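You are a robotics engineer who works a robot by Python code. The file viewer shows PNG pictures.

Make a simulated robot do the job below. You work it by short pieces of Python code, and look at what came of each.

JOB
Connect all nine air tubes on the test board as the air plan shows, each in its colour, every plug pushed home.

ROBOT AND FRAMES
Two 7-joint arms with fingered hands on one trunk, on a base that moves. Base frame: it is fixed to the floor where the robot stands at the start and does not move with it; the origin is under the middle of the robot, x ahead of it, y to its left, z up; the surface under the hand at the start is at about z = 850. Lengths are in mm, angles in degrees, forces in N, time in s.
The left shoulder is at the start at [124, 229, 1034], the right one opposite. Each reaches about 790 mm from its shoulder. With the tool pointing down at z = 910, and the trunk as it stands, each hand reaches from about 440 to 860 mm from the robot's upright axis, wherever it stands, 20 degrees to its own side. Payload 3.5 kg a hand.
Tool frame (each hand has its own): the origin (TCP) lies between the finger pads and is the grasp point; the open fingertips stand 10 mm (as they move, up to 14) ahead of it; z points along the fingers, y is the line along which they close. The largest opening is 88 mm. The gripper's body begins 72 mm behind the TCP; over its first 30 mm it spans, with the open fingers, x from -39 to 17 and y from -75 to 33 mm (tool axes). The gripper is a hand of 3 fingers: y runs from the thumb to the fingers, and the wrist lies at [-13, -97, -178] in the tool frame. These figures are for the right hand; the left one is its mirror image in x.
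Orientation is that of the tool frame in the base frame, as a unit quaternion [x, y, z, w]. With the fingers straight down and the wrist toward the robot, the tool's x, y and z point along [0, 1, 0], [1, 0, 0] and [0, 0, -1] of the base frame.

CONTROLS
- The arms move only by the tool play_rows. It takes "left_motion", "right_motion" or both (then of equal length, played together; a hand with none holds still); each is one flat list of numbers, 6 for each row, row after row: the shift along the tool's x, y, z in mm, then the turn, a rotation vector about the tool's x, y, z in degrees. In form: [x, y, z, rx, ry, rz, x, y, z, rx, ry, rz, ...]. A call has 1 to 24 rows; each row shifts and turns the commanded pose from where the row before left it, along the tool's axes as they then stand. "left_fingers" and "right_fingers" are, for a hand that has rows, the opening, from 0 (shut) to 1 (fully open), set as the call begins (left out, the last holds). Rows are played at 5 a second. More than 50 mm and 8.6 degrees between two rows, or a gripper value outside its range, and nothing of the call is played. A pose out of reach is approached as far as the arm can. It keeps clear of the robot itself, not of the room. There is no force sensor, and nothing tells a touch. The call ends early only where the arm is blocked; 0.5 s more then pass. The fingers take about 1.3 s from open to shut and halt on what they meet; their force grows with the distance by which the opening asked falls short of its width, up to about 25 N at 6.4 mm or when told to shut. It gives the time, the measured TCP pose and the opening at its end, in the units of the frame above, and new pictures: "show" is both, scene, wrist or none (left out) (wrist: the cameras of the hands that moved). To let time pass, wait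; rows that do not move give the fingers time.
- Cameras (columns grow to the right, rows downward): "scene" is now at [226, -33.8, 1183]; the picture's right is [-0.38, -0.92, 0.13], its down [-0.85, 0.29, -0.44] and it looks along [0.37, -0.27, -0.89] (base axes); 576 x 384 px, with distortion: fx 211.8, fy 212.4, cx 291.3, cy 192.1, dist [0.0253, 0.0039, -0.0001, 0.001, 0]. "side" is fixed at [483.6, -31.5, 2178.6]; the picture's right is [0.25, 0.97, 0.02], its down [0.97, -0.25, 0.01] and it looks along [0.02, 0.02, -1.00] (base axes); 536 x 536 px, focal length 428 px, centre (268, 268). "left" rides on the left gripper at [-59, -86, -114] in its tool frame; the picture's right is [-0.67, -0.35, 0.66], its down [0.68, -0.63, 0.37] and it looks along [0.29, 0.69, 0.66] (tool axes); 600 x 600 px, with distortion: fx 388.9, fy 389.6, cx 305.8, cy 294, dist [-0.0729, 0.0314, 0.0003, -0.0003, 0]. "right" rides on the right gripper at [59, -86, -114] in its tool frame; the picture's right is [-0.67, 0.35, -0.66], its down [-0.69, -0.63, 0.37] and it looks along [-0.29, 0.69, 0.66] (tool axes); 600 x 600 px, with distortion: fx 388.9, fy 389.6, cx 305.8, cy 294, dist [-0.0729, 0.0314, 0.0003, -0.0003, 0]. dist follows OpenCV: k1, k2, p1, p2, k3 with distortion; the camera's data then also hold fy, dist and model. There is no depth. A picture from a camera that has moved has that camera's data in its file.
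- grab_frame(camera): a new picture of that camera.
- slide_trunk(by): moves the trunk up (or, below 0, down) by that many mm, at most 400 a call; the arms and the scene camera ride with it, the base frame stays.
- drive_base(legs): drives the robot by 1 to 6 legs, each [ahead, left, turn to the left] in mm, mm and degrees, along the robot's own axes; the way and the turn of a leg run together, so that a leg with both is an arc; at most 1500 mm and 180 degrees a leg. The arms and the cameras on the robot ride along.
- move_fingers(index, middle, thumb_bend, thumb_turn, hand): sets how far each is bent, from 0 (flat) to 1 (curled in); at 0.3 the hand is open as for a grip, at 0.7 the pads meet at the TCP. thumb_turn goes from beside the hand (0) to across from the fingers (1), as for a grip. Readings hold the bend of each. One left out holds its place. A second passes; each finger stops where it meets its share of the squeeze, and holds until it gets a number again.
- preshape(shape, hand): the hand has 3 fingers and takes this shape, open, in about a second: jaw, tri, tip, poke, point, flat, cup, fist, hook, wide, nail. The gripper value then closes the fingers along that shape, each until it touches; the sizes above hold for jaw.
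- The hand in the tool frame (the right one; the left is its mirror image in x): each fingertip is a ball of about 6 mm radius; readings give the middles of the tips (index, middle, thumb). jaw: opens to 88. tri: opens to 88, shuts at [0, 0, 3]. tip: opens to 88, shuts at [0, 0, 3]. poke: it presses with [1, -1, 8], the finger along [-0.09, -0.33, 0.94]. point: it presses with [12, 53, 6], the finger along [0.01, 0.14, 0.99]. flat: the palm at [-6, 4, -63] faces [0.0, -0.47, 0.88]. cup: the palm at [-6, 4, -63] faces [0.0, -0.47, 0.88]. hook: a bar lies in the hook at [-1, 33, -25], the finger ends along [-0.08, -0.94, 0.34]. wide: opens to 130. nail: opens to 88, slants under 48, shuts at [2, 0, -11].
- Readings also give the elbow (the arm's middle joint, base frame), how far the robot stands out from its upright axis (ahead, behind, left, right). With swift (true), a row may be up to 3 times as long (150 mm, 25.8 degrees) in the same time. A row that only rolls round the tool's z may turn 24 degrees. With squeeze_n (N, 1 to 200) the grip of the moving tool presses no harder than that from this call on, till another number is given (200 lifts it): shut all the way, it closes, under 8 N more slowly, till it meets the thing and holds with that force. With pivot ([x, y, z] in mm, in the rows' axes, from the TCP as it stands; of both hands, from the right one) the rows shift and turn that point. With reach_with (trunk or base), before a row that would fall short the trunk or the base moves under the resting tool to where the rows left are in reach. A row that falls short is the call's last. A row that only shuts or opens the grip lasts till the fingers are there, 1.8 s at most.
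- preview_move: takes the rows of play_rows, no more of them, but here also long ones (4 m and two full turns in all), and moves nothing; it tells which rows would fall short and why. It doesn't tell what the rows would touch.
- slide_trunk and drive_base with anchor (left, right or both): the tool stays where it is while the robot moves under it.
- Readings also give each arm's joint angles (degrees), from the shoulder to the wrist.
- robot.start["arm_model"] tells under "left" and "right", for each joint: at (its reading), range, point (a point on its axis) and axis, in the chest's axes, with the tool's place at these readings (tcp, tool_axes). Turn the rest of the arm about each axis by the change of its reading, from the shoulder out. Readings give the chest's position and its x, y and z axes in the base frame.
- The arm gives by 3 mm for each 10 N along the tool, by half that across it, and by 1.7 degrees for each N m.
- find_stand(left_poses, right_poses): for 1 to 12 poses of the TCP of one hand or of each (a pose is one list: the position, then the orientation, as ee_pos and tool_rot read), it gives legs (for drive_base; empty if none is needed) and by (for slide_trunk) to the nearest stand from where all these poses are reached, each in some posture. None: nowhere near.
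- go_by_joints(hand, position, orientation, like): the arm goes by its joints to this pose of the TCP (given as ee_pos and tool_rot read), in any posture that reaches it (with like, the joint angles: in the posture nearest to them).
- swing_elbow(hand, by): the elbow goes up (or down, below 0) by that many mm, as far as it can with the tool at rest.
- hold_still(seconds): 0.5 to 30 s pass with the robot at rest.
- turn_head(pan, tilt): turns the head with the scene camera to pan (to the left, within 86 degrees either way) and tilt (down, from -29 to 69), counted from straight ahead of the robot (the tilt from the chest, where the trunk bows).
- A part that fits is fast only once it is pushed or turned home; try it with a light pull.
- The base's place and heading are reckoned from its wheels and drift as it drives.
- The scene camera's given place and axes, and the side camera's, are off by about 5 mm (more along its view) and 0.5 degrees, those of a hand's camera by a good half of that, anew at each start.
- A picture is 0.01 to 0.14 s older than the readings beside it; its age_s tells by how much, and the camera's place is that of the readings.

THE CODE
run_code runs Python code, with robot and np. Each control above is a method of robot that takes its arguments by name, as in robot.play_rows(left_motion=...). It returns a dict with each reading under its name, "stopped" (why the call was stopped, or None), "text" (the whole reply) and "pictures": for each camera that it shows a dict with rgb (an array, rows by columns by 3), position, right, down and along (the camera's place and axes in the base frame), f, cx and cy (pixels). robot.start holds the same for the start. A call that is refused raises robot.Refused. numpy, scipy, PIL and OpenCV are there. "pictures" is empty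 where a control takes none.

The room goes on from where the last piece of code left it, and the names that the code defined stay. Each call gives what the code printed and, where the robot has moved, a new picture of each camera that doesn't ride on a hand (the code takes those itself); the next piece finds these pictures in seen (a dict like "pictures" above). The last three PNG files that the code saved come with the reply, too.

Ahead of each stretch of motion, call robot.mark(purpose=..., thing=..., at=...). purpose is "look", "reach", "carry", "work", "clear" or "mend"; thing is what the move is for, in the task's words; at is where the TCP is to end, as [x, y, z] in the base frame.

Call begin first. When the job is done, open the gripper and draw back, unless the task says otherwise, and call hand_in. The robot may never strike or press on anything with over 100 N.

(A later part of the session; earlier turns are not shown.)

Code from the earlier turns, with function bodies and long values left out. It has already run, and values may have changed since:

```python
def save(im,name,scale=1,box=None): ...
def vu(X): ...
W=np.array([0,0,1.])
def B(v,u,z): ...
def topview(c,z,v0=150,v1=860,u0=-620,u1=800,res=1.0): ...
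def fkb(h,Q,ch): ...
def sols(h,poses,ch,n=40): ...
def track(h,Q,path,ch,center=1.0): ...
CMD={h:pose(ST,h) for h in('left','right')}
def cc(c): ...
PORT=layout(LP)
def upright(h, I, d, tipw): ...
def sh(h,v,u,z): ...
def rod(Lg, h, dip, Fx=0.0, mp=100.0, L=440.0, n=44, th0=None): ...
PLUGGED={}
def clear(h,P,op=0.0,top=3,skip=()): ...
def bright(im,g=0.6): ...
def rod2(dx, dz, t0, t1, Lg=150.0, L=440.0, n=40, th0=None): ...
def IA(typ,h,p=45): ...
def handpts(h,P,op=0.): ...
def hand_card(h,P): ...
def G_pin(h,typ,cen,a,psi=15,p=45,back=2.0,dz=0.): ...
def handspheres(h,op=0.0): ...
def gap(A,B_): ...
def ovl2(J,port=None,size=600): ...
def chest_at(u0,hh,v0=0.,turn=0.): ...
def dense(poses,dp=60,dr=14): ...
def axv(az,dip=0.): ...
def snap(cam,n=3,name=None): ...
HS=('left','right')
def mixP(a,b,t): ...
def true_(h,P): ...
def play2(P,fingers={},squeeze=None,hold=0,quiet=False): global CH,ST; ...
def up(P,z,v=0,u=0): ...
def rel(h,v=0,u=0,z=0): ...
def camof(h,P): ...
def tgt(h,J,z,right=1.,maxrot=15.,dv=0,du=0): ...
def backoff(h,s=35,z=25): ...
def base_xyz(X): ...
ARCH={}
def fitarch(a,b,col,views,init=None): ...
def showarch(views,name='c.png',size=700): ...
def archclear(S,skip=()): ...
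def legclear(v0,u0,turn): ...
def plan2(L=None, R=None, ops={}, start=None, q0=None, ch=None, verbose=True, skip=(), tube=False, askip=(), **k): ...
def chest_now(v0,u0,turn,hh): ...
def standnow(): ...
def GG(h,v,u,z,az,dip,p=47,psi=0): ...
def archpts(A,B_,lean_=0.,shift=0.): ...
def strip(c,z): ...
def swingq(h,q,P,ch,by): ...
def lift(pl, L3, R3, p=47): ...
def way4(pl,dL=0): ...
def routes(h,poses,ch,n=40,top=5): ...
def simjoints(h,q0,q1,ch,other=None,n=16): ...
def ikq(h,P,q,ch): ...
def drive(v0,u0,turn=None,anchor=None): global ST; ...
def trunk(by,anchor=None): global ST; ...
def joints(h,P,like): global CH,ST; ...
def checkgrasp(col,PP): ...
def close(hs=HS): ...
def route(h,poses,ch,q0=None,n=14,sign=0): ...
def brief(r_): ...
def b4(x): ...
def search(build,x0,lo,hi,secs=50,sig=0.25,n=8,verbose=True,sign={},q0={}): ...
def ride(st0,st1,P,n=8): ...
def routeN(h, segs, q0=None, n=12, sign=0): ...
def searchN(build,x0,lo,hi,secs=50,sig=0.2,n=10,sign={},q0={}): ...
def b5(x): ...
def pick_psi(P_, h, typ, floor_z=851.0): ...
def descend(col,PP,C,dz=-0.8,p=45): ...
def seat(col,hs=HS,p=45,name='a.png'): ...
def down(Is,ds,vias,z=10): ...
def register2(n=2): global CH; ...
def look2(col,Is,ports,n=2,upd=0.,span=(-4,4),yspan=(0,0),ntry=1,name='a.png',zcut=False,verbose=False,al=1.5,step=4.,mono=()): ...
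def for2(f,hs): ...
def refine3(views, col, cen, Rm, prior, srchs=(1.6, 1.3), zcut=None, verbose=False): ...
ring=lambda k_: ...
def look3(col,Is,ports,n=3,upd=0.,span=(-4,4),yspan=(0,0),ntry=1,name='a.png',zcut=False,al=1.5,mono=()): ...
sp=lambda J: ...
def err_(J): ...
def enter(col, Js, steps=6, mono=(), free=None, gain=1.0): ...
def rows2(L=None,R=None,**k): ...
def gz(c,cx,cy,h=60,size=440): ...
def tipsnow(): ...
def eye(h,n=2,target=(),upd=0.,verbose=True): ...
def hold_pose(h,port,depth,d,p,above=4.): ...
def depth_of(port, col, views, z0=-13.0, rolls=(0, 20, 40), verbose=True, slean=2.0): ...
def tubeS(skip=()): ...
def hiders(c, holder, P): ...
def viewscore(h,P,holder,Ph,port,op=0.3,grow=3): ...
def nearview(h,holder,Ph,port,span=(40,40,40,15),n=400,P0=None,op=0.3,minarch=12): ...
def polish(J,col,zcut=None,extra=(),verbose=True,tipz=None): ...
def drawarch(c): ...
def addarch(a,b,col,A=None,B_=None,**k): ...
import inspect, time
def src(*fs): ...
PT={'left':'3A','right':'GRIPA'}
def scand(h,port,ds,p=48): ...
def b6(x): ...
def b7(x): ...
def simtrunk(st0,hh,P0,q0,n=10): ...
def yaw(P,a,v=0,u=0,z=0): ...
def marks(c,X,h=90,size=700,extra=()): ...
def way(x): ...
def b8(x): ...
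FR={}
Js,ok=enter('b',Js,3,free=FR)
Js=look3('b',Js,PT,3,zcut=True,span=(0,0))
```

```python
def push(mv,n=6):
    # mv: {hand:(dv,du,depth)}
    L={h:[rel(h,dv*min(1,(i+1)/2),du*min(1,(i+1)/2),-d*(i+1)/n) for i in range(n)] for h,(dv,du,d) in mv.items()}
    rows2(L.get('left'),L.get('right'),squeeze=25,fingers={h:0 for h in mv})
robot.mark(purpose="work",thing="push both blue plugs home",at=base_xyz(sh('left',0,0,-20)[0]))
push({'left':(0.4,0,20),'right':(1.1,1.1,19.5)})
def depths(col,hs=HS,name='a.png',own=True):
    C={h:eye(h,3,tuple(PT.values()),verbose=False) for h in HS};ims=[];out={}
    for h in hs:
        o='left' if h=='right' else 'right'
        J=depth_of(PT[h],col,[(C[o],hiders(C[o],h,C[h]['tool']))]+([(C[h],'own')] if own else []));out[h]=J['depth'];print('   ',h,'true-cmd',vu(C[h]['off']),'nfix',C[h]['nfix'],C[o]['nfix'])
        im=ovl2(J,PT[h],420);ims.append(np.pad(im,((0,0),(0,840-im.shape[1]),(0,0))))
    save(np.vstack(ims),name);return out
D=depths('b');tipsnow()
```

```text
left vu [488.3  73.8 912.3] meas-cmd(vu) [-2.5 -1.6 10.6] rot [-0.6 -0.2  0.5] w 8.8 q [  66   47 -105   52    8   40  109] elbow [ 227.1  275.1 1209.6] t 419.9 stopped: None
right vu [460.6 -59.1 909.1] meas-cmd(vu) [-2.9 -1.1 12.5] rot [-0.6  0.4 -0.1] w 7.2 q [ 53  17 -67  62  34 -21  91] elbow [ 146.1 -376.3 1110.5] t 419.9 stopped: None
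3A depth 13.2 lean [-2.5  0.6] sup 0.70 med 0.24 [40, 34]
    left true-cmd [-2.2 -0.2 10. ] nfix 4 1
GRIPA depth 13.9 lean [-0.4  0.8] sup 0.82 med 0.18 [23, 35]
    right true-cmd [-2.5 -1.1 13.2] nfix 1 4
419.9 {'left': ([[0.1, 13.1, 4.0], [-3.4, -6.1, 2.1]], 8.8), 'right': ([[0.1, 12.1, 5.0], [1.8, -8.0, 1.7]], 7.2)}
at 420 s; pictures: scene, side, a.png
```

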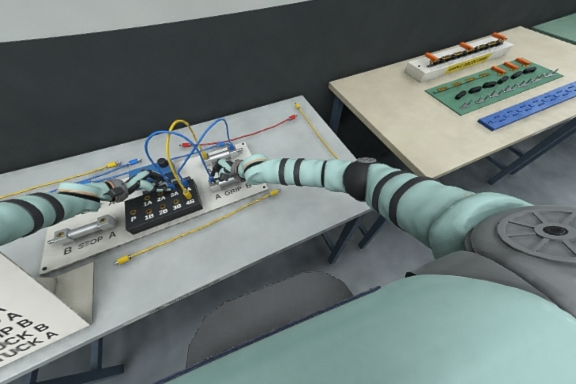

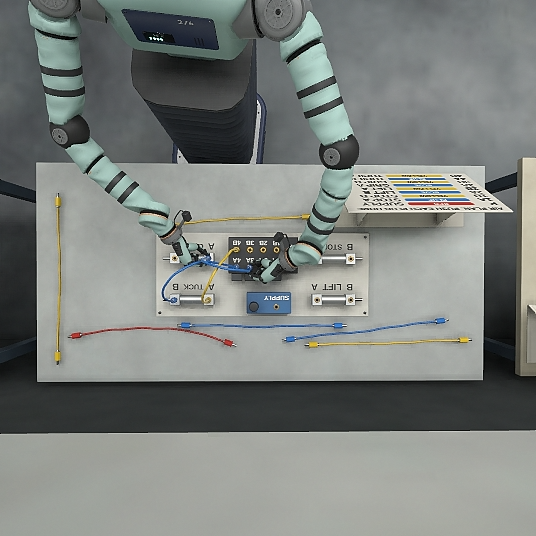

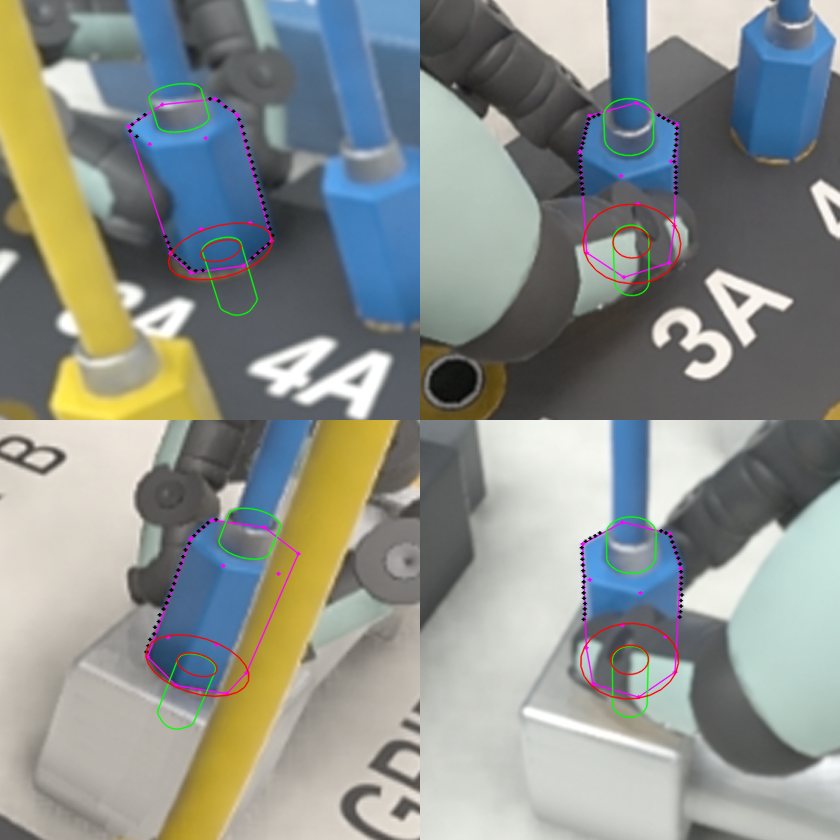

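```python
robot.mark(purpose="work",thing="light pull on both blue plugs",at=base_xyz(sh('left',0,0,10)[0]))
rows2([rel('left',0,0,z) for z in(5,8.5,10.5)],[rel('right',0,0,z) for z in(5,8.5,10.5)])
D=depths('b');tipsnow()
```

```text
left vu [487.8  73.6 914. ] meas-cmd(vu) [-3.  -1.8  1.8] rot [-0.3  0.1  0.1] w 7.9 q [  67   48 -106   55    8   39  110] elbow [ 222.2  279.7 1214.4] t 421.0 stopped: None
right vu [461.5 -59.  910.8] meas-cmd(vu) [-2.  -0.9  3.7] rot [-0.3 -0.1  0. ] w 6.7 q [ 53  18 -67  64  34 -23  92] elbow [ 146.8 -381.7 1111.1] t 421.0 stopped: None
3A depth 13.1 lean [-2.4 -0.2] sup 0.77 med 0.27 [42, 34]
    left true-cmd [-2.  -0.5  2. ] nfix 4 1
GRIPA depth 13.2 lean [-0.3  0.8] sup 0.86 med 0.28 [25, 35]
    right true-cmd [-1.7 -0.4  5.8] nfix 1 4
421.0 {'left': ([[0.1, 13.1, 4.0], [-0.5, -7.6, 2.6]], 7.9), 'right': ([[-0.3, 12.3, 4.6], [1.0, -9.0, 1.8]], 6.7)}
at 421 s; pictures: scene, side, a.png
```

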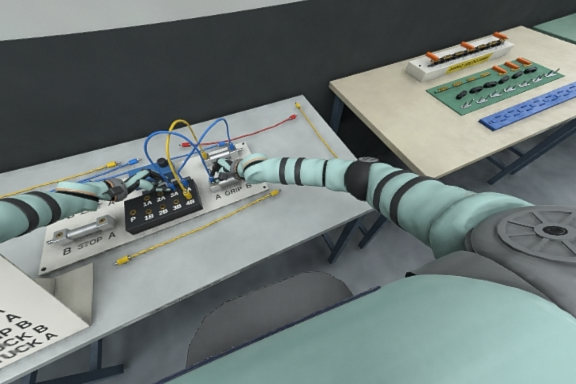

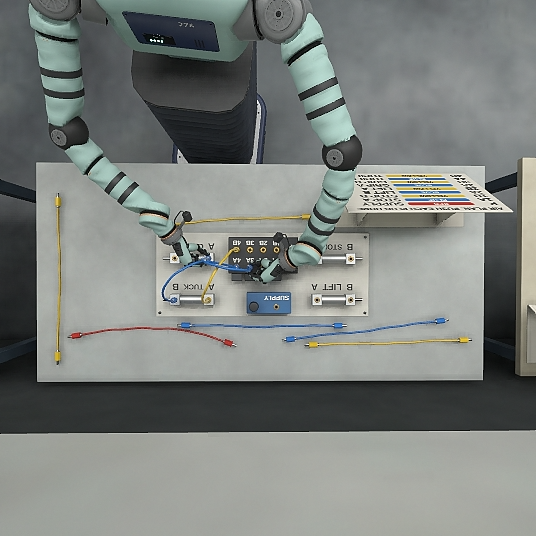

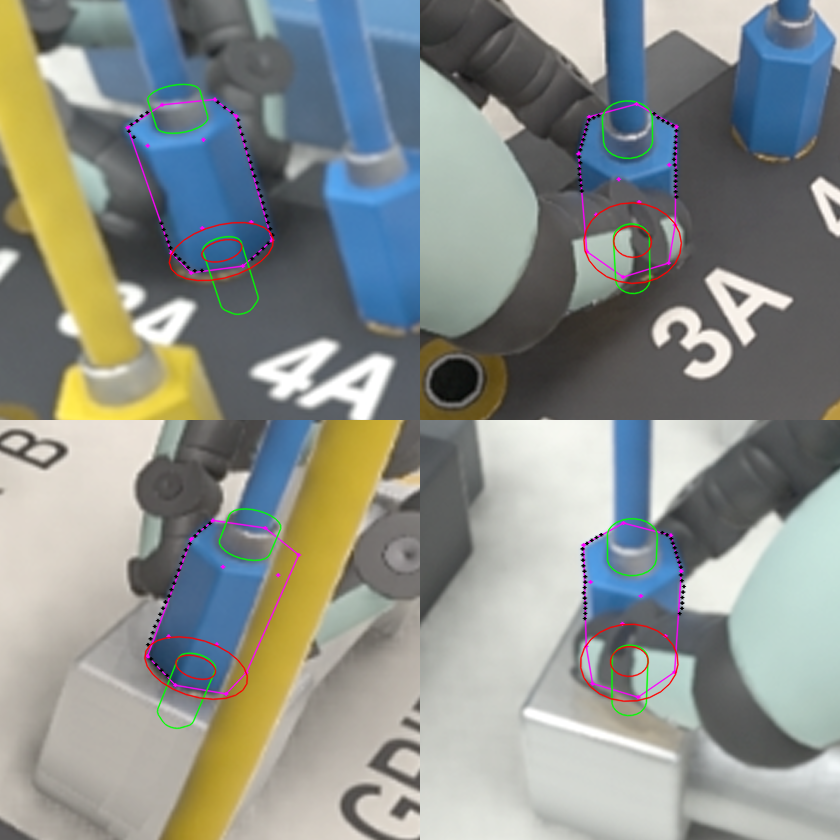

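```python
PLUGGED['3A']='b';PLUGGED['GRIPA']='b'
bl=backoff('left',25,40);br=backoff('right',35,30)
P,info,_=plan2([bl],[br],ops={'left':0.3,'right':0.3})
if info['left']['card']>8:
    robot.mark(purpose="clear",thing="blue plugs in 3A and GRIP A",at=base_xyz(bl[0]))
    rows2([rel('left',0,0,-1.2)],[rel('right',0,0,-1.2)],fingers={'left':0.3,'right':0.3},hold=1,quiet=True)
    P,info,_=plan2([bl],[br],ops={'left':0.3,'right':0.3},verbose=False);play2(P)
    D=depths('b')
    sd=snap('side',3);sc=snap('scene',3);addarch('3A','GRIPA','b')
    CL,CR=eye('left'),eye('right')
    for k_ in ['3A-GRIPA']:
        A_=ARCH[k_];x0=A_['X'].copy();X=fitarch(A_['a'],A_['b'],A_['col'],[sd,sc],init=x0);print('  moved',np.linalg.norm(X-x0,axis=1).max().round())
    showarch([sd,sc],'c.png',700)
```

```text
left {'err': 0.0, 'mg': 40, 'ez': 1228, 'card': 8, 'self': 233, 'clear': ('index/plug3A', 8.2, 1), 'q': [71, 53, -107, 56, 3, 43, 115], 'arch': (44, '4A-TUCKB', 1), 'archend': 59}
   right {'err': 0.0, 'mg': 45, 'ez': 1119, 'card': 395, 'self': 149, 'clear': ('index/plugGRIPA', 9.9, 1), 'q': [54, 26, -67, 74, 41, -26, 91], 'arch': (68, '4A-TUCKB', 2), 'archend': 68}
   {'gap': (113, 0), 'rows': 2}
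at 421 s; pictures: none, as the robot has not moved
```

```python
for s,z,v in((22,45,0),(22,45,12),(18,60,10),(25,60,20)):
    bl=up(backoff('left',s,z),0,v,0);P,info,_=plan2([bl],[br],ops={'left':0.3,'right':0.3},verbose=False);print(s,z,v,info['left'])
bl=up(backoff('left',22,50),0,12,0)
P,info,_=plan2([backoff('left',10,12),bl],[mixP(true_('right',CMD['right']),br,0.4),br],ops={'left':0.3,'right':0.3})
if info['left']['card']>8:
    robot.mark(purpose="clear",thing="blue plugs in 3A and GRIP A",at=base_xyz(bl[0]))
    rows2([rel('left',0,0,-1.2)],[rel('right',0,0,-1.2)],fingers={'left':0.3,'right':0.3},hold=1,quiet=True)
    P,info,_=plan2([backoff('left',10,12),bl],[mixP(true_('right',CMD['right']),br,0.4),br],ops={'left':0.3,'right':0.3},verbose=False);play2(P)
    D=depths('b')
    sd=snap('side',3);sc=snap('scene',3);addarch('3A','GRIPA','b')
    for k_ in ['3A-GRIPA']:
        A_=ARCH[k_];x0=A_['X'].copy();X=fitarch(A_['a'],A_['b'],A_['col'],[sd,sc],init=x0);print('  moved',np.linalg.norm(X-x0,axis=1).max().round())
    showarch([sd,sc],'c.png',700)
```

```text
22 45 0 {'err': 0.0, 'mg': 40, 'ez': 1230, 'card': 12, 'self': 234, 'clear': ('index/plug3A', 8.4, 1), 'q': [72, 53, -107, 58, 3, 42, 116], 'arch': (42, '4A-TUCKB', 1), 'archend': 56}
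22 45 12 {'err': 0.0, 'mg': 39, 'ez': 1227, 'card': 15, 'self': 231, 'clear': ('thumb/plug3A', 10.2, 1), 'q': [72, 51, -108, 52, 2, 45, 116], 'arch': (45, '4A-TUCKB', 1), 'archend': 62}
18 60 10 {'err': 0.0, 'mg': 39, 'ez': 1235, 'card': 16, 'self': 233, 'clear': ('thumb/plug3A', 12.8, 1), 'q': [74, 53, -108, 57, 3, 42, 118], 'arch': (43, '4A-TUCKB', 1), 'archend': 61}
25 60 20 {'err': 0.0, 'mg': 39, 'ez': 1231, 'card': 16, 'self': 231, 'clear': ('thumb/plug3A', 14.4, 1), 'q': [74, 50, -108, 50, 1, 47, 118], 'arch': (49, '4A-TUCKB', 1), 'archend': 73}
   left {'err': 0.0, 'mg': 39, 'ez': 1229, 'card': 12, 'self': 232, 'clear': ('index/plug3A', 12.9, 1), 'q': [72, 51, -108, 53, 2, 45, 117], 'arch': (47, '4A-TUCKB', 1), 'archend': 63}
   right {'err': 0.0, 'mg': 46, 'ez': 1121, 'card': 395, 'self': 151, 'clear': ('index/plugGRIPA', 11.9, 1), 'q': [54, 26, -67, 74, 41, -26, 91], 'arch': (68, '4A-TUCKB', 2), 'archend': 68}
   {'gap': (113, 0), 'rows': 2}
left vu [506.9  95.  967.2] meas-cmd(vu) [-3.  -1.3  5. ] rot [-0.3  0.1  0.1] w 28.0 q [  73   52 -109   56    5   43  115] elbow [ 229.5  286.8 1252.6] t 423.5 stopped: None
right vu [456.9 -92.6 942.8] meas-cmd(vu) [-2.3  0.2  5.7] rot [-0.2  0.1 -0. ] w 28.5 q [ 54  27 -68  75  37 -26  95] elbow [ 148.  -422.3 1130. ] t 423.5 stopped: None
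3A depth 12.9 lean [-1.6 -0.7] sup 0.82 med 0.17 [5, 50]
    left true-cmd [-3.1 -0.6  5.2] nfix 4 1
GRIPA depth 12.4 lean [-0.1  0.1] sup 0.61 med 0.16 [4, 63]
    right true-cmd [-1.7  0.5  7.3] nfix 1 4
3A GRIPA cost 56 apex [ 488.7    5.6 1112.5]
  moved 14.0
at 424 s; pictures: scene, side, a.png, c.png
```

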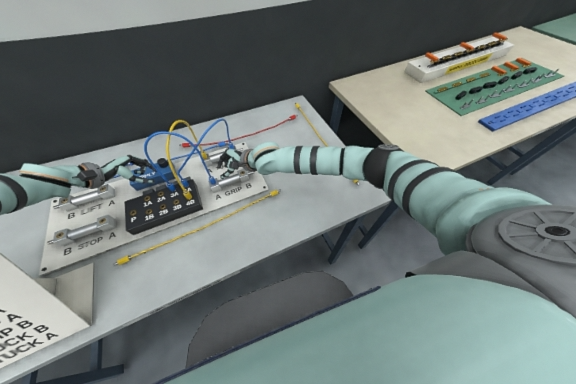

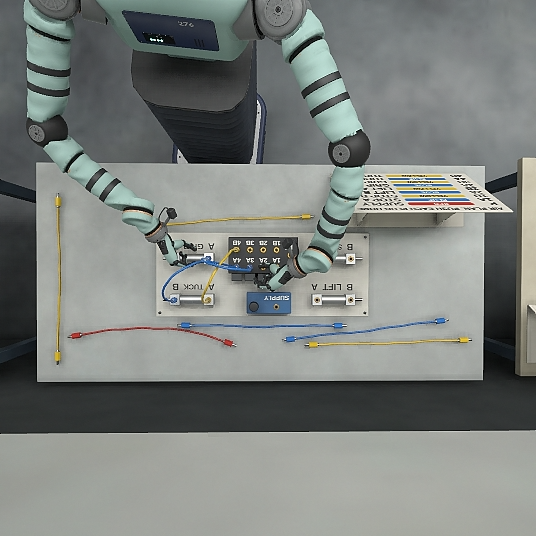

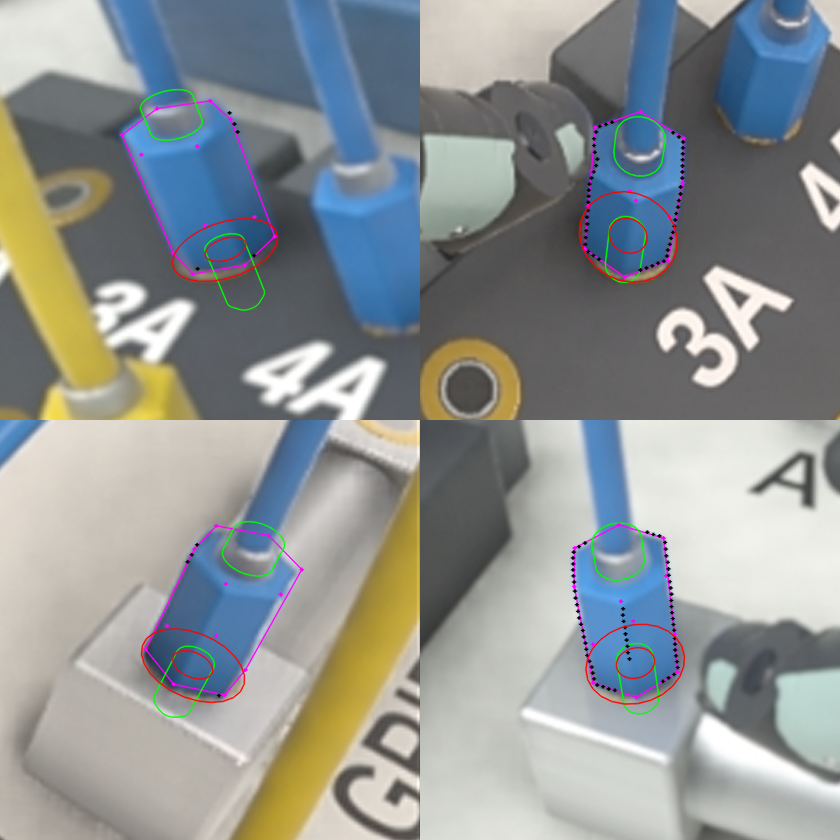

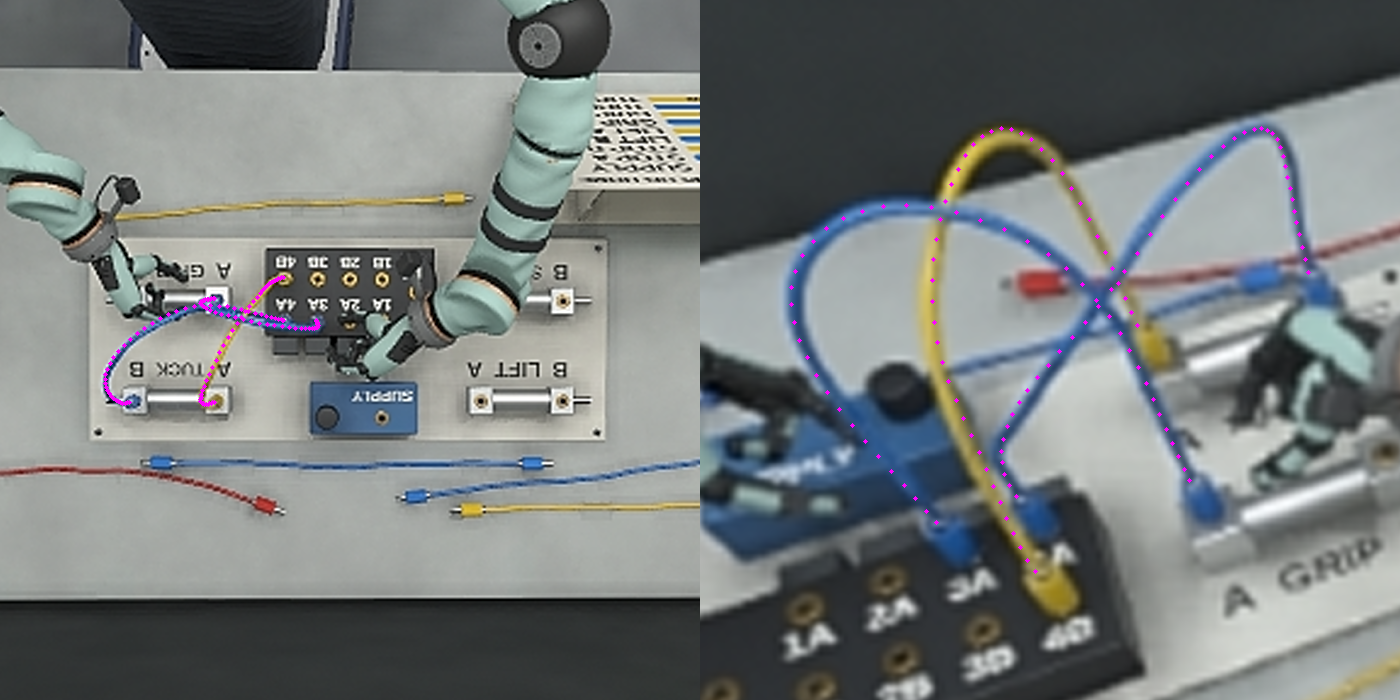

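```python
CL,CR=eye('left',3,('GRIPA',)),eye('right',3,('3A',))
J=depth_of('GRIPA','b',[(CL,tubeS(('3A-GRIPA',)))]);J=depth_of('3A','b',[(CR,tubeS(('3A-GRIPA',)))])
import contextlib,copy
TUBES={'a':('1A','STOPA','b'),'b':('2A','LIFTB','b'),'c':('P','SUP','r'),'d':('1B','STOPB','y'),'e':('2B','LIFTA','y'),'f':('3B','GRIPB','y')}
@contextlib.contextmanager
def given(keys):
    a0,p0=dict(ARCH),dict(PLUGGED)
    for k in keys:
        a,b,c=TUBES[k]
        if a not in PLUGGED: addarch(a,b,c);PLUGGED[a]=c;PLUGGED[b]=c
    try: yield
    finally: ARCH.clear();ARCH.update(a0);PLUGGED.clear();PLUGGED.update(p0)
def dscan(h,port,ds,typ='A',p=46):
    o=[]
    for d in ds:
        m=999
        for z,op in((25,0.05),(-13,0.05),(-13,0.24)):
            P=upright(h,IA(typ,h,p),d,PORT[port]+W*z)
            m=min(m,archclear(handpts(h,P,op))[0],hand_card(h,P),min([x[1] for x in clear(h,P,op,6) if 'plug' in x[0] or 'knob' in x[0]]+[999]))
        o.append(round(m))
    return o
dR=list(range(-30,211,15));dL=[-x for x in dR]
print('d    ',' '.join('%4d'%d for d in dR))
def show(keys,rp,lp):
    with given(keys):
        print('given',keys)
        print('R',rp.ljust(5)[:5],' '.join('%4d'%x for x in dscan('right',rp,dR)));print('L',lp.ljust(5)[:5],' '.join('%4d'%x for x in dscan('left',lp,dL)))
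show('','2A','LIFTB');show('','1A','STOPA');show('a','2A','LIFTB');show('b','1A','STOPA');show('','SUP','P');show('ab','SUP','P');show('ab','P','SUP');show('abc','1B','STOPB');show('abcd','2B','LIFTA');show('abcde','GRIPB','3B');show('ab','GRIPB','3B');show('abcf','2B','LIFTA');show('abcfe','1B','STOPB')
```

```text
left fix by 1A 2A 3B GRIPB true-cmd [-3.2 -0.6  5.3]
right fix by GRIPB true-cmd [-1.7  0.5  7.3]
GRIPA depth 18.1 lean [-0.2 -0.1] sup 0.85 med 0.32 [22]
3A depth 11.0 lean [-0.  0.] sup 0.72 med 0.18 [4]
d      -30  -15    0   15   30   45   60   75   90  105  120  135  150  165  180  195  210
given 
R 2A      11    9    5    0   -1   -7  -11  -11  -10  -14  -43  -14  -41  -10    4    9   12
L LIFTB  101  111   73   48   40   42   53   74  105  135  157  183  212  241  267  283  273
given 
R 1A      39   19   30   37   33   21    5   -8   -9  -33  -42  -13   -9  -10   13   34   55
L STOPA   64   82   86   52   13  -31  -40  -35   -6   17   37   61   89  118  145  151  131
given a
R 2A      -8   -7    4    0   -1   -7  -11  -11  -10  -14  -43  -14  -41  -10    4    0   -1
L LIFTB    9  -23  -38   -3   20   35   53   74  105  135  148  151  150  146  142  138  135
given b
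R 1A      11    9    5    1   -1   -7  -11  -11   -9  -33  -42  -13   -9  -10    4    9   12
L STOPA   15   42   69   52   13  -31  -40  -35   -6   17   37   43   26   -8  -34  -17   -1
given 
R SUP     30   28   25   22   18   11  -23  -29  -10  -12  -11   13   14   16   21   26   31
L P       11   41   62   89   95   51    8  -28  -16   18   38   54   80   93   83   69   49
given ab
R SUP    -34  -14  -29  -17  -24  -23  -23  -29  -10  -12  -11   13   14   16   21   26   31
L P       11   25   28   32   37   29    8  -28  -16   -9   -7   -4   -9  -41  -18   -1  -14
given ab
R P      -18  -27  -16   23   22   17   12    8    1  -11  -40  -26  -20  -17   -7    4    9
L SUP     -8  -16  -33  -21  -27  -11  -19  -32  -23  -36  -24    2   26   28   25   22   17
given abc
R 1B      -5   -6   14   17   21   26   23   20   16    0  -28  -39  -14  -10  -16  -14  -36
L STOPB  -19   -6   -7  -42  -45  -47  -40  -35   -6   17   37   49   33   25   22   12  -17
given abcd
R 2B     -18   -3    4    9   12   16    7   -9   -9   -7  -12  -48  -19  -18  -13  -10  -12
L LIFTA  -23  -39  -39  -32  -26  -17  -40  -26   -9  -14  -11    8    9   20   36   55   61
given abcde
R GRIPB  -19    2   27   51   74   83   87   89   77   65   52   39   25   19   12   -5  -26
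L 3B      -8   -3    4    0   -1   -7  -11  -11   -7   -4  -22  -27  -30  -27  -33  -25  -18
given ab
R GRIPB  -19    2   27   51   74   83   87   89   77   65   52   39   25   19   12   -5  -26
L 3B      -8   -3    4    9   12   16   20   20   16   -2  -11  -20  -30  -27  -18  -13  -18
given abcf
R 2B      -3    9    5    1   -1   -7  -11  -11   -9   -7  -16  -48  -19  -18  -13  -10  -12
L LIFTA  -23  -39  -37  -20  -26  -17  -14   -6   -9  -14  -11    8    9   20   36   55   61
given abcfe
R 1B      -5   -6    5    1   -1   -7  -11  -11   -7   -4  -28  -39  -14  -10  -16  -14  -36
L STOPB  -19   -6   -7  -42  -45  -47  -40  -35   -6   17   37   49   33   25   22   12  -17
at 424 s; pictures: none, as the robot has not moved
```

```python
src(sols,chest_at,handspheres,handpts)
def armarch(pts):
    if not ARCH: return np.full(len(pts),999.)
    A=np.vstack([a['X'][::2] for a in ARCH.values()]);tt=np.linspace(0,1,7)[None,:,None]
    S=np.concatenate([pts[:,1:2]*(1-tt)+pts[:,3:4]*tt,pts[:,3:4]*(1-tt)+pts[:,5:6]*tt],1);r=np.r_[np.full(7,50.),np.full(7,42.)]
    return (np.linalg.norm(S[:,:,None]-A[None,None],axis=3).min(2)-r-3).min(1)
def routeM(h,segs,q0=None,n=12,sign=0,full=False):
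    ch=chest_now(*segs[0][0])
    if q0 is None:
        S=[s for s in sols(h,[segs[0][1][0]],ch,n)[0] if s[0][5]*sign>=0]
        if not S: return None
        Q=np.array([s[0] for s in S])
    else: Q=np.atleast_2d(np.array(q0,float))
    Q0=Q.copy();det=[];last=None
    for st_,poses in segs:
        c2=chest_now(*st_)
        if last is not None: Q_=c2[1]@ch[1].T;poses=[(c2[0]+Q_@(last[0]-ch[0]),Q_@last[1])]+poses
        ch=c2;T=track(h,Q,dense(poses),ch);Q=T['Q'];last=poses[-1];H=T['hist'][1:];q2=H[:,:,1].min(0);q6=np.abs(H[:,:,5]).max(0)
        aa=armarch(fkb(h,H.reshape(-1,7),ch)[2]).reshape(H.shape[:2]).min(0)
        det.append(np.array([T['mg'],(T['ez']-925)/2,np.minimum(T['card'],min(hand_card(h,p_) for p_ in poses))/1.2+5,T['self']/1.5+5,30-T['err']*10,(q2+2)*1.6,150-q6,aa/1.5+15]))
    d=np.min(det,0);sc=d.min(0);i=int(sc.argmax());return dict(s=float(sc[i]),det=d[:,i].round().astype(int).tolist(),Q0=Q0[i].round().astype(int).tolist(),Q=Q[i].round().astype(int).tolist())
def at_port(h,port,d,p=46,typ='A',zs=(45,-22)): return [upright(h,IA(typ,h,p),d,PORT[port]+W*z) for z in zs]
t0=time.time()
for port,ds in(('STOPA',(-105,-120,-135,-150)),('STOPB',(-105,-120,-135)),('LIFTB',(-30,-60,-90,-110)),('LIFTA',(-30,-60,-90,-120,-150))):
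    for d in ds:
        res=[]
        for u0,t in((120,0),(220,0),(330,0),(200,-15),(300,-15),(380,-15),(300,-30),(400,-30),(420,-45)):
            for hh in(140,200,260,320):
                if legclear(-48,u0,t)<25: continue
                r_=routeM('left',[((-48,u0,t,hh),at_port('left',port,d))],n=8)
                if r_: res.append((round(r_['s']),u0,t,hh))
        res.sort(reverse=True);print(port,d,res[:5])
print(time.time()-t0)
```

```text
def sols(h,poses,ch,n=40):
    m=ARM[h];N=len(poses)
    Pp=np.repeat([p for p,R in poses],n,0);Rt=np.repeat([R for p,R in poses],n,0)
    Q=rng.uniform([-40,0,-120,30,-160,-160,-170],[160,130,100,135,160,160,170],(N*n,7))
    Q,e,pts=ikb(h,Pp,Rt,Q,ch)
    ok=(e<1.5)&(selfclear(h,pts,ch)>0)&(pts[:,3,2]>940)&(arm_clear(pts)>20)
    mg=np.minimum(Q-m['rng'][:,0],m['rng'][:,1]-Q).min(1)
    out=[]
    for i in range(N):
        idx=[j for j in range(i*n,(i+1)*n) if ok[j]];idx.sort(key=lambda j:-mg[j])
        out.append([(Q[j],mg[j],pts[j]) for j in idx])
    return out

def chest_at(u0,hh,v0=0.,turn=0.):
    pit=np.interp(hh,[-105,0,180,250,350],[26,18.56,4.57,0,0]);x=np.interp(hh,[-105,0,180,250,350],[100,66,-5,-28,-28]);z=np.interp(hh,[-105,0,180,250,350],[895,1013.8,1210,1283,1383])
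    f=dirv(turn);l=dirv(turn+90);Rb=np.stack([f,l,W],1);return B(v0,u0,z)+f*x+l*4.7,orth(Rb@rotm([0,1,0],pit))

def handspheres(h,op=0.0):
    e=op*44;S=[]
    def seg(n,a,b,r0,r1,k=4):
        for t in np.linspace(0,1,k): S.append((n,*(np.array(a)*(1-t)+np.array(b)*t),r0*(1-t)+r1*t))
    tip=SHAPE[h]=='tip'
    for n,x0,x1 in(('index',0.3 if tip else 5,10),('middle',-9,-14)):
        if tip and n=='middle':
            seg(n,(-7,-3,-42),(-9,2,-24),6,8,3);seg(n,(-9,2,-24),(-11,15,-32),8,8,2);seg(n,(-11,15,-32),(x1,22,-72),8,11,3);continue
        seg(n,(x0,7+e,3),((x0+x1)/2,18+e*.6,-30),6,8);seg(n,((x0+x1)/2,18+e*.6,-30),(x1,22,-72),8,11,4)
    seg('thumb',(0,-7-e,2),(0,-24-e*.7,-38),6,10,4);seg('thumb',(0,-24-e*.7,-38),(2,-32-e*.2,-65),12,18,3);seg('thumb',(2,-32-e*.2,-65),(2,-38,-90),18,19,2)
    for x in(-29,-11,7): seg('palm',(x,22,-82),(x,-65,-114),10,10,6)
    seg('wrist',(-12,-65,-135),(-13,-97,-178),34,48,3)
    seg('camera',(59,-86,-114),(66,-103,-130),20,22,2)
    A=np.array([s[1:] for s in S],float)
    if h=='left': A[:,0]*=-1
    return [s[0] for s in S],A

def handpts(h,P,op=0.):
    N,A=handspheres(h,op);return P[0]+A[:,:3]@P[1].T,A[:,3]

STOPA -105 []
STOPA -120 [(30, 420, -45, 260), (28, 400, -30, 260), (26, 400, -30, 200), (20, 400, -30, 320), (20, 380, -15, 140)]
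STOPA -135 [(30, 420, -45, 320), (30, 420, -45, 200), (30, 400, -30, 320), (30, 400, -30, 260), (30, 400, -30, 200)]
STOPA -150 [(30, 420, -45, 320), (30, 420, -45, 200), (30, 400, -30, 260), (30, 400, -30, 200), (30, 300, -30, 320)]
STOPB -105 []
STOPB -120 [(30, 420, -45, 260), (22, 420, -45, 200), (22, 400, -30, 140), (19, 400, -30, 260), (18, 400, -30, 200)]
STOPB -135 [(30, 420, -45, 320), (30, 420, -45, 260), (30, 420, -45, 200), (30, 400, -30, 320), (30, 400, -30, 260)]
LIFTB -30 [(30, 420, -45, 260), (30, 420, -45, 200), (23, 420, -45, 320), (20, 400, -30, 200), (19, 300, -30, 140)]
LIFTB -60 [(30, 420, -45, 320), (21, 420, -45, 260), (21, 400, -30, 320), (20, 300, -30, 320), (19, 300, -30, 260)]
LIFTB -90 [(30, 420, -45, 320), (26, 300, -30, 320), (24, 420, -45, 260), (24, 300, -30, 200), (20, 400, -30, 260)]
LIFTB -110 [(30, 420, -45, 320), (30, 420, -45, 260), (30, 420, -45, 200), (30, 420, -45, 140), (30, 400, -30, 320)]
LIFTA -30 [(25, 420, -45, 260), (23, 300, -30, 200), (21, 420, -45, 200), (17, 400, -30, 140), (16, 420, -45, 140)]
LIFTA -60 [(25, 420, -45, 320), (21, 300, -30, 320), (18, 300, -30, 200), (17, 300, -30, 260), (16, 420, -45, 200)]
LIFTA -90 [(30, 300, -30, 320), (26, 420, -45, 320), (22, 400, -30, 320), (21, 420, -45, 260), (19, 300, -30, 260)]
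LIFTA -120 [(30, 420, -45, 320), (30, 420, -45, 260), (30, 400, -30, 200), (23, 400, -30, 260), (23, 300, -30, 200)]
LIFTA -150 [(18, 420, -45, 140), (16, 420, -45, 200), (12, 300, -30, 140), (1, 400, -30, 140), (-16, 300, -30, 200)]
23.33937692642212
at 424 s; pictures: none, as the robot has not moved
```

```python
import itertools
ROLE={'a':('1A','STOPA'),'b':('2A','LIFTB'),'c':('P','SUP'),'d':('1B','STOPB'),'e':('2B','LIFTA'),'f':('GRIPB','3B')}
DRG={'1A':range(0,91,5),'2A':range(-10,91,5),'P':range(0,91,5),'1B':range(0,91,5),'2B':range(0,91,5),'GRIPB':range(45,121,5),'STOPA':range(-165,-119,5),'STOPB':range(-150,-119,5),'LIFTB':range(-135,-29,5),'LIFTA':range(-140,-29,5),'SUP':range(-130,-44,5),'3B':range(-130,-9,5)}
def plugpts(k): return np.array([PORT[k]+W*z for z in(4,10,16,22,28)]),np.array([8,8,8,8,6.])
with given('abcdef'): AX={k:v['X'] for k,v in ARCH.items()}
def hs_clear(h,port,d,names,p=44):
    hard=soft=999
    for z,op in((20,0.05),(-13,0.05),(-13,0.22)):
        P=upright(h,IA('A',h,p),d,PORT[port]+W*z);S=handpts(h,P,op)
        for n in names:
            soft=min(soft,gap(S,(AX[n][2:-2],np.full(len(AX[n])-4,3.))))
            for k in n.split('-'): hard=min(hard,gap(S,plugpts(k)))
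    return hard,soft
NM={k:'-'.join(v[:2]) for k,v in TUBES.items()};TAB={}
for k,ports in ROLE.items():
    for h,port in zip(('right','left'),ports):
        ds=list(DRG[port]);TAB[k,h,'0']=np.array([hs_clear(h,port,d,list(ARCH)) for d in ds])
        for j in TUBES:
            if j!=k: TAB[k,h,j]=np.array([hs_clear(h,port,d,[NM[j]]) for d in ds])
def bestd(k,h,S):
    t=np.min([TAB[k,h,j] for j in '0'+S],0);s=np.minimum(t[:,0]*2,t[:,1]+12);i=int(s.argmax());return s[i],list(DRG[ROLE[k][0 if h=='right' else 1]])[i],t[i].round().astype(int).tolist()
res=[]
for o in itertools.permutations('abcdef'):
    o=''.join(o);ss=[min(bestd(k,h,o[:i])[0] for h in HS) for i,k in enumerate(o)];res.append((min(ss)+0.1*np.sum(np.minimum(ss,25)),o))
res.sort(reverse=True)
for s,o in res[:14]: print(o,round(s),' | '.join(k+' '+' '.join('%d%s'%bestd(k,h,o[:i])[1:] for h in('right','left')) for i,k in enumerate(o)))
```

```text
cabfde 22 c 0[96, 101] -130[127, 132] | a 40[20, 23] -120[63, 70] | b 10[6, -2] -135[147, 151] | f 70[84, 90] -65[23, 30] | d 35[25, 31] -120[74, 72] | e 0[6, 15] -140[38, 8]
cabdfe 22 c 0[96, 101] -130[127, 132] | a 40[20, 23] -120[63, 70] | b 10[6, -2] -135[147, 151] | d 55[25, 34] -120[74, 72] | f 70[84, 90] -45[17, 21] | e 0[6, 15] -140[38, 8]
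acbfde 22 a 0[45, 48] -120[181, 189] | c 10[27, 39] -130[94, 65] | b 10[6, -2] -135[147, 151] | f 70[84, 90] -65[23, 30] | d 35[25, 31] -120[74, 72] | e 0[6, 15] -140[38, 8]
acbdfe 22 a 0[45, 48] -120[181, 189] | c 10[27, 39] -130[94, 65] | b 10[6, -2] -135[147, 151] | d 55[25, 34] -120[74, 72] | f 70[84, 90] -45[17, 21] | e 0[6, 15] -140[38, 8]
cabdef 22 c 0[96, 101] -130[127, 132] | a 40[20, 23] -120[63, 70] | b 10[6, -2] -135[147, 151] | d 55[25, 34] -120[74, 72] | e 45[17, 23] -140[38, 8] | f 70[84, 90] -10[6, 10]
acbdef 22 a 0[45, 48] -120[181, 189] | c 10[27, 39] -130[94, 65] | b 10[6, -2] -135[147, 151] | d 55[25, 34] -120[74, 72] | e 45[17, 23] -140[38, 8] | f 70[84, 90] -10[6, 10]
cabfed 21 c 0[96, 101] -130[127, 132] | a 40[20, 23] -120[63, 70] | b 10[6, -2] -135[147, 151] | f 70[84, 90] -65[23, 30] | e 0[7, 15] -140[38, 8] | d 0[7, 15] -120[74, 72]
acbfed 21 a 0[45, 48] -120[181, 189] | c 10[27, 39] -130[94, 65] | b 10[6, -2] -135[147, 151] | f 70[84, 90] -65[23, 30] | e 0[7, 15] -140[38, 8] | d 0[7, 15] -120[74, 72]
cbfade 21 c 0[96, 101] -130[127, 132] | b 10[6, -2] -100[208, 215] | f 70[84, 90] -65[23, 30] | a 10[6, 0] -120[63, 50] | d 35[25, 31] -120[74, 72] | e 0[6, 15] -140[38, 8]
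cbafde 21 c 0[96, 101] -130[127, 132] | b 10[6, -2] -100[208, 215] | a 10[6, 0] -120[63, 50] | f 70[84, 90] -65[23, 30] | d 35[25, 31] -120[74, 72] | e 0[6, 15] -140[38, 8]
cbadfe 21 c 0[96, 101] -130[127, 132] | b 10[6, -2] -100[208, 215] | a 10[6, 0] -120[63, 50] | d 55[25, 34] -120[74, 72] | f 70[84, 90] -45[17, 21] | e 0[6, 15] -140[38, 8]
caebfd 21 c 0[96, 101] -130[127, 132] | a 40[20, 23] -120[63, 70] | e 10[40, 45] -140[97, 107] | b 10[6, -2] -85[88, 93] | f 70[84, 90] -10[6, 10] | d 0[7, 15] -120[74, 72]
caebdf 21 c 0[96, 101] -130[127, 132] | a 40[20, 23] -120[63, 70] | e 10[40, 45] -140[97, 107] | b 10[6, -2] -85[88, 93] | d 0[7, 15] -120[74, 72] | f 70[84, 90] -10[6, 10]
acebfd 21 a 0[45, 48] -120[181, 189] | c 10[27, 39] -130[94, 65] | e 10[40, 45] -140[97, 107] | b 10[6, -2] -85[88, 93] | f 70[84, 90] -10[6, 10] | d 0[7, 15] -120[74, 72]
at 424 s; pictures: none, as the robot has not moved
```

```python
sd=snap('side',4);tv=topview(cc(sd),858,150,860,-620,800,1.0);save(bright(tv,0.8),'a.png')
def picktest(h,v,u,az,keys,ps=(45,52,60),psis=(9,14),typ='A'):
    with given(keys):
        for p in ps:
            for psi in psis:
                P=G_pin(h,typ,B(v,u,858.6),axv(az),psi,p);print(h,(v,u,az),'p',p,'psi',psi,[x for x in clear(h,P,0.28,8) if 'table' not in x[0]][:3],'arch',round(archclear(handpts(h,P,0.28))[0]),'cam',vu(camof(h,P)['position']).round())
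picktest('left',672,345,90,'c');picktest('left',657,668,95,'ca',(45,),(9,));picktest('left',717,742,90,'cabd',(45,),(9,));picktest('right',700,-455,-80,'',(45,),(9,));picktest('left',332,251,95,'cab',(45,),(9,));picktest('right',362,-226,-87,'cab',(45,),(9,))
```

```text
left (672, 345, 90) p 45 psi 9 [('camera/supply', 1.9), ('thumb/board', 5.0), ('camera/lift', 23.0)] arch 25 cam [594. 219. 912.]
left (672, 345, 90) p 45 psi 14 [('thumb/board', 5.7), ('camera/supply', 9.2), ('camera/lift', 26.1)] arch 24 cam [598. 219. 919.]
left (672, 345, 90) p 52 psi 9 [('thumb/board', 5.1), ('camera/supply', 19.7), ('camera/lift', 26.4)] arch 42 cam [596. 225. 927.]
left (672, 345, 90) p 52 psi 14 [('thumb/board', 5.7), ('camera/supply', 26.8), ('camera/lift', 31.1)] arch 39 cam [602. 225. 933.]
left (672, 345, 90) p 60 psi 9 [('thumb/board', 5.1), ('thumb/lift', 29.5), ('camera/lift', 33.9)] arch 50 cam [598. 234. 943.]
left (672, 345, 90) p 60 psi 14 [('thumb/board', 5.7), ('thumb/lift', 33.3), ('middle/board', 37.3)] arch 48 cam [606. 234. 949.]
left (657, 668, 95) p 45 psi 9 [('camera/board', 76.3), ('camera/lift', 84.3)] arch 239 cam [590. 535. 912.]
left (717, 742, 90) p 45 psi 9 [('camera/board', 148.4), ('camera/lift', 165.3)] arch 202 cam [638. 616. 912.]
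right (700, -455, -80) p 45 psi 9 [('camera/board', 104.3), ('camera/tuck', 116.7)] arch 141 cam [ 601. -344.  912.]
left (332, 251, 95) p 45 psi 9 [('index/board', 18.6), ('index/manifold', 23.9), ('palm/manifold', 25.3)] arch 73 cam [265. 119. 912.]
right (362, -226, -87) p 45 psi 9 [('index/board', -4.3), ('middle/board', 19.4), ('thumb/board', 37.2)] arch 116 cam [ 277. -104.  912.]
at 424 s; pictures: a.png
```

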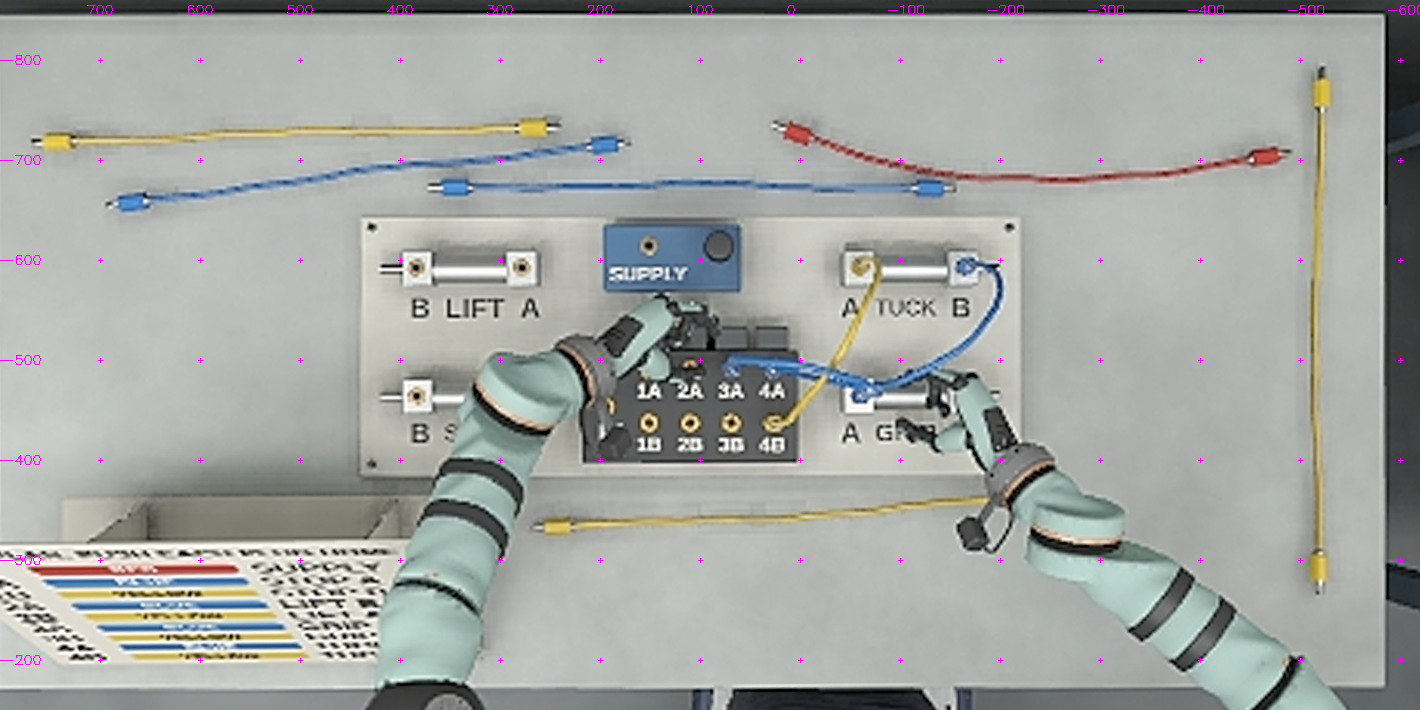

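```python
for dip in(20,0,-20,-40,-60,-80):
    r_=rod(150,800,dip,th0=np.linspace(np.radians(dip),-1.5,44));th=r_['th'][-1]
    print('tube leaves at',dip,'M %.0f'%(r_['M']/1e3),'free plug centre dx %.0f dz %.0f'%(r_['x'][-1]+18*np.cos(th),r_['z'][-1]+18*np.sin(th)-800),'end angle %.0f'%np.degrees(th))
for sp in(127,200,300): r_=rod2(sp,0,90,-90);print('arch',sp,round(r_['M0']),round(r_['M1']))
r_=rod2(434,0,58,-58);print(r_['M0'])
for hgt,dip in((20,0),(50,0),(100,0),(100,-20),(200,-20),(200,-40),(300,-40),(300,-60),(400,-50),(400,-70)):
    r_=rod(150,hgt,dip);print(hgt,dip,'M %.0f'%(r_['M']/1e3),'reach %.0f'%r_['x'][-1],'N %.0f'%r_['N'],'end %.0f'%np.degrees(r_['th'][-1]))
```

```text
tube leaves at 20 M 76 free plug centre dx 174 dz -377 end angle -85
tube leaves at 0 M 67 free plug centre dx 152 dz -407 end angle -86
tube leaves at -20 M 56 free plug centre dx 125 dz -433 end angle -87
tube leaves at -40 M 42 free plug centre dx 93 dz -453 end angle -88
tube leaves at -60 M 26 free plug centre dx 57 dz -468 end angle -89
tube leaves at -80 M 9 free plug centre dx 19 dz -475 end angle -90
arch 127 -27 -12
arch 200 -7 3
arch 300 29 30
75.02907254368756
20 0 M 15 reach 457 N 369 end -0
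50 0 M 22 reach 453 N 322 end -0
100 0 M 31 reach 440 N 275 end -0
100 -20 M 15 reach 439 N 332 end -0
200 -20 M 29 reach 399 N 253 end -4
200 -40 M 15 reach 389 N 286 end -0
300 -40 M 22 reach 333 N 250 end -21
300 -60 M 10 reach 314 N 266 end -13
400 -50 M 21 reach 217 N 232 end -54
400 -70 M 8 reach 206 N 253 end -45
at 424 s; pictures: none, as the robot has not moved
```

```python
def vtab(k,S,dLs,dRs):
    rp,lp=ROLE[k]
    with given(S):
        print(k,'given',S,'L',lp,'R',rp,' dR',dRs)
        print('      ',' '.join('%11s'%str(tuple(int(round(x)) for x in np.min([hs_clear('right',rp,d,[n]) for n in ARCH],0))) for d in dRs))
        for dL in dLs:
            PL=upright('left',IA('A','left',45),dL,PORT[lp]+W*2);row=[]
            for dR in dRs:
                PR=upright('right',IA('A','right',45),dR,PORT[rp]+W*2)
                row.append('%.1f/%.1f/%3d'%(viewscore('left',PL,'right',PR,rp,0.05)[0],viewscore('right',PR,'left',PL,lp,0.05)[0],gap(handpts('left',PL),handpts('right',PR))))
            print('%5d '%dL,' '.join(row),tuple(int(round(x)) for x in np.min([hs_clear('left',lp,dL,[n]) for n in ARCH],0)))
vtab('c','',[-90,-105,-120,-135,-150,-165,-180],[-15,0,15,30,45,60,75])
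vtab('a','c',[-120,-135,-150,-165],[0,15,30,45,60,75,90])
vtab('b','ca',[-60,-90,-105,-120,-135,-150],[-10,0,10,20,30,45])
vtab('d','cab',[-120,-135,-150],[15,30,45,60,75,90])
vtab('e','cabd',[-90,-105,-120,-135,-150,-165],[0,15,30,45,60,75])
```

```text
c given  L SUP R P  dR [-15, 0, 15, 30, 45, 60, 75]
         (99, 108)   (96, 101)    (91, 94)    (86, 88)    (78, 75)    (60, 58)    (44, 40)
  -90  0.0/0.3/  8 0.0/0.9/ 32 0.0/0.9/ 55 0.0/0.9/ 75 0.0/0.9/ 88 0.0/0.9/ 81 0.0/0.9/ 72 (117, 98)
 -105  0.0/0.3/ 48 0.0/0.9/ 74 0.0/0.9/ 96 0.0/0.9/108 0.0/0.9/107 0.0/0.9/100 0.0/0.9/ 91 (120, 121)
 -120  0.0/0.3/ 75 0.0/0.9/ 95 0.0/0.9/112 0.0/0.9/127 0.0/0.9/128 0.0/1.0/121 0.0/0.9/112 (124, 131)
 -135  0.0/0.3/ 96 0.0/0.9/118 0.0/1.0/137 0.0/1.0/138 0.0/1.0/137 0.0/1.0/133 0.0/0.9/126 (128, 133)
 -150  0.0/0.3/123 0.0/1.0/143 0.0/1.0/141 0.0/1.0/139 0.0/1.0/138 0.0/1.0/134 0.0/0.9/128 (129, 133)
 -165  0.0/0.3/146 0.0/1.0/144 0.0/1.0/142 0.0/1.0/141 0.0/1.0/140 0.0/1.0/136 0.0/0.9/130 (125, 131)
 -180  0.0/0.3/148 0.0/1.0/146 0.0/1.0/144 0.0/1.0/143 0.0/1.0/141 0.0/1.0/138 0.0/0.9/131 (121, 128)
a given c L STOPA R 1A  dR [0, 15, 30, 45, 60, 75, 90]
           (4, -8)      (8, 4)    (16, 15)    (22, 21)     (19, 5)    (13, -7)    (18, -7)
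 -120  0.9/0.0/ 51 0.9/0.0/ 74 1.0/0.0/ 96 1.0/0.0/104 1.0/0.0/105 1.0/0.0/107 1.0/0.8/108 (63, 70)
 -135  0.9/0.0/ 70 0.9/0.0/ 86 1.0/0.0/ 99 1.0/0.0/103 1.0/0.0/104 1.0/0.0/105 1.0/0.8/107 (59, 68)
 -150  0.9/0.0/ 71 1.0/0.0/ 86 1.0/0.0/ 96 1.0/0.0/100 1.0/0.0/102 1.0/0.0/103 1.0/0.8/105 (55, 66)
 -165  0.9/0.0/ 65 0.9/0.0/ 80 0.9/0.0/ 90 0.9/0.0/ 95 0.9/0.0/ 96 0.9/0.0/ 98 0.9/0.7/ 99 (53, 62)
b given ca L LIFTB R 2A  dR [-10, 0, 10, 20, 30, 45]
           (4, -9)    (6, -15)     (6, -2)      (4, 5)      (3, 2)     (0, -6)
  -60  0.0/0.0/102 0.0/0.0/112 0.0/0.0/126 0.0/0.0/142 0.0/0.0/161 0.0/0.0/190 (122, 59)
  -90  0.0/0.0/155 0.0/0.0/170 0.0/0.0/184 0.0/0.0/200 0.0/0.0/218 0.0/0.0/247 (135, 115)
 -105  0.0/0.0/183 0.0/0.0/195 0.0/0.0/210 0.0/0.0/227 0.0/0.0/246 0.0/0.0/268 (139, 138)
 -120  0.0/0.0/204 0.0/0.0/216 0.0/0.0/232 0.0/0.0/249 0.0/0.0/266 0.0/0.0/267 (142, 149)
 -135  0.2/0.0/217 0.2/0.0/232 0.2/0.0/246 0.2/0.0/261 0.2/0.0/264 0.2/0.0/265 (147, 151)
 -150  0.4/0.0/213 0.4/0.0/229 0.5/0.0/245 0.5/0.0/259 0.5/0.0/262 0.5/0.0/264 (145, 150)
d given cab L STOPB R 1B  dR [15, 30, 45, 60, 75, 90]
          (19, 29)    (23, 31)    (27, 33)    (24, 32)    (22, 25)    (19, 18)
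 -120  0.9/0.0/180 1.0/0.0/205 1.0/0.0/208 1.0/0.0/209 1.0/0.0/211 1.0/0.0/210 (74, 72)
 -135  0.9/0.0/187 0.9/0.0/205 0.9/0.0/206 0.9/0.0/208 0.9/0.0/210 0.9/0.0/208 (56, 54)
 -150  0.7/0.0/182 0.8/0.0/204 0.8/0.0/205 0.8/0.0/207 0.8/0.0/208 0.8/0.0/207 (41, 37)
e given cabd L LIFTA R 2B  dR [0, 15, 30, 45, 60, 75]
           (6, 15)    (11, 22)    (13, 24)    (17, 23)     (19, 8)    (13, -9)
  -90  0.0/0.0/100 0.0/0.0/128 0.0/0.0/158 0.0/0.0/184 0.0/0.1/204 0.0/0.1/202 (22, -9)
 -105  0.0/0.0/129 0.0/0.0/157 0.0/0.0/187 0.0/0.0/208 0.0/0.1/206 0.0/0.1/204 (26, -13)
 -120  0.0/0.0/158 0.0/0.0/186 0.0/0.0/208 0.0/0.0/209 0.0/0.1/207 0.0/0.1/206 (32, -13)
 -135  0.0/0.0/182 0.0/0.0/207 0.0/0.0/208 0.0/0.0/209 0.0/0.1/207 0.0/0.1/205 (36, 6)
 -150  0.8/0.0/203 0.8/0.0/205 0.8/0.0/206 0.8/0.0/207 0.8/0.1/205 0.8/0.1/204 (43, 8)
 -165  1.0/0.0/201 1.0/0.0/203 1.0/0.0/205 1.0/0.0/206 1.0/0.1/204 1.0/0.1/202 (52, 17)
at 424 s; pictures: none, as the robot has not moved
```

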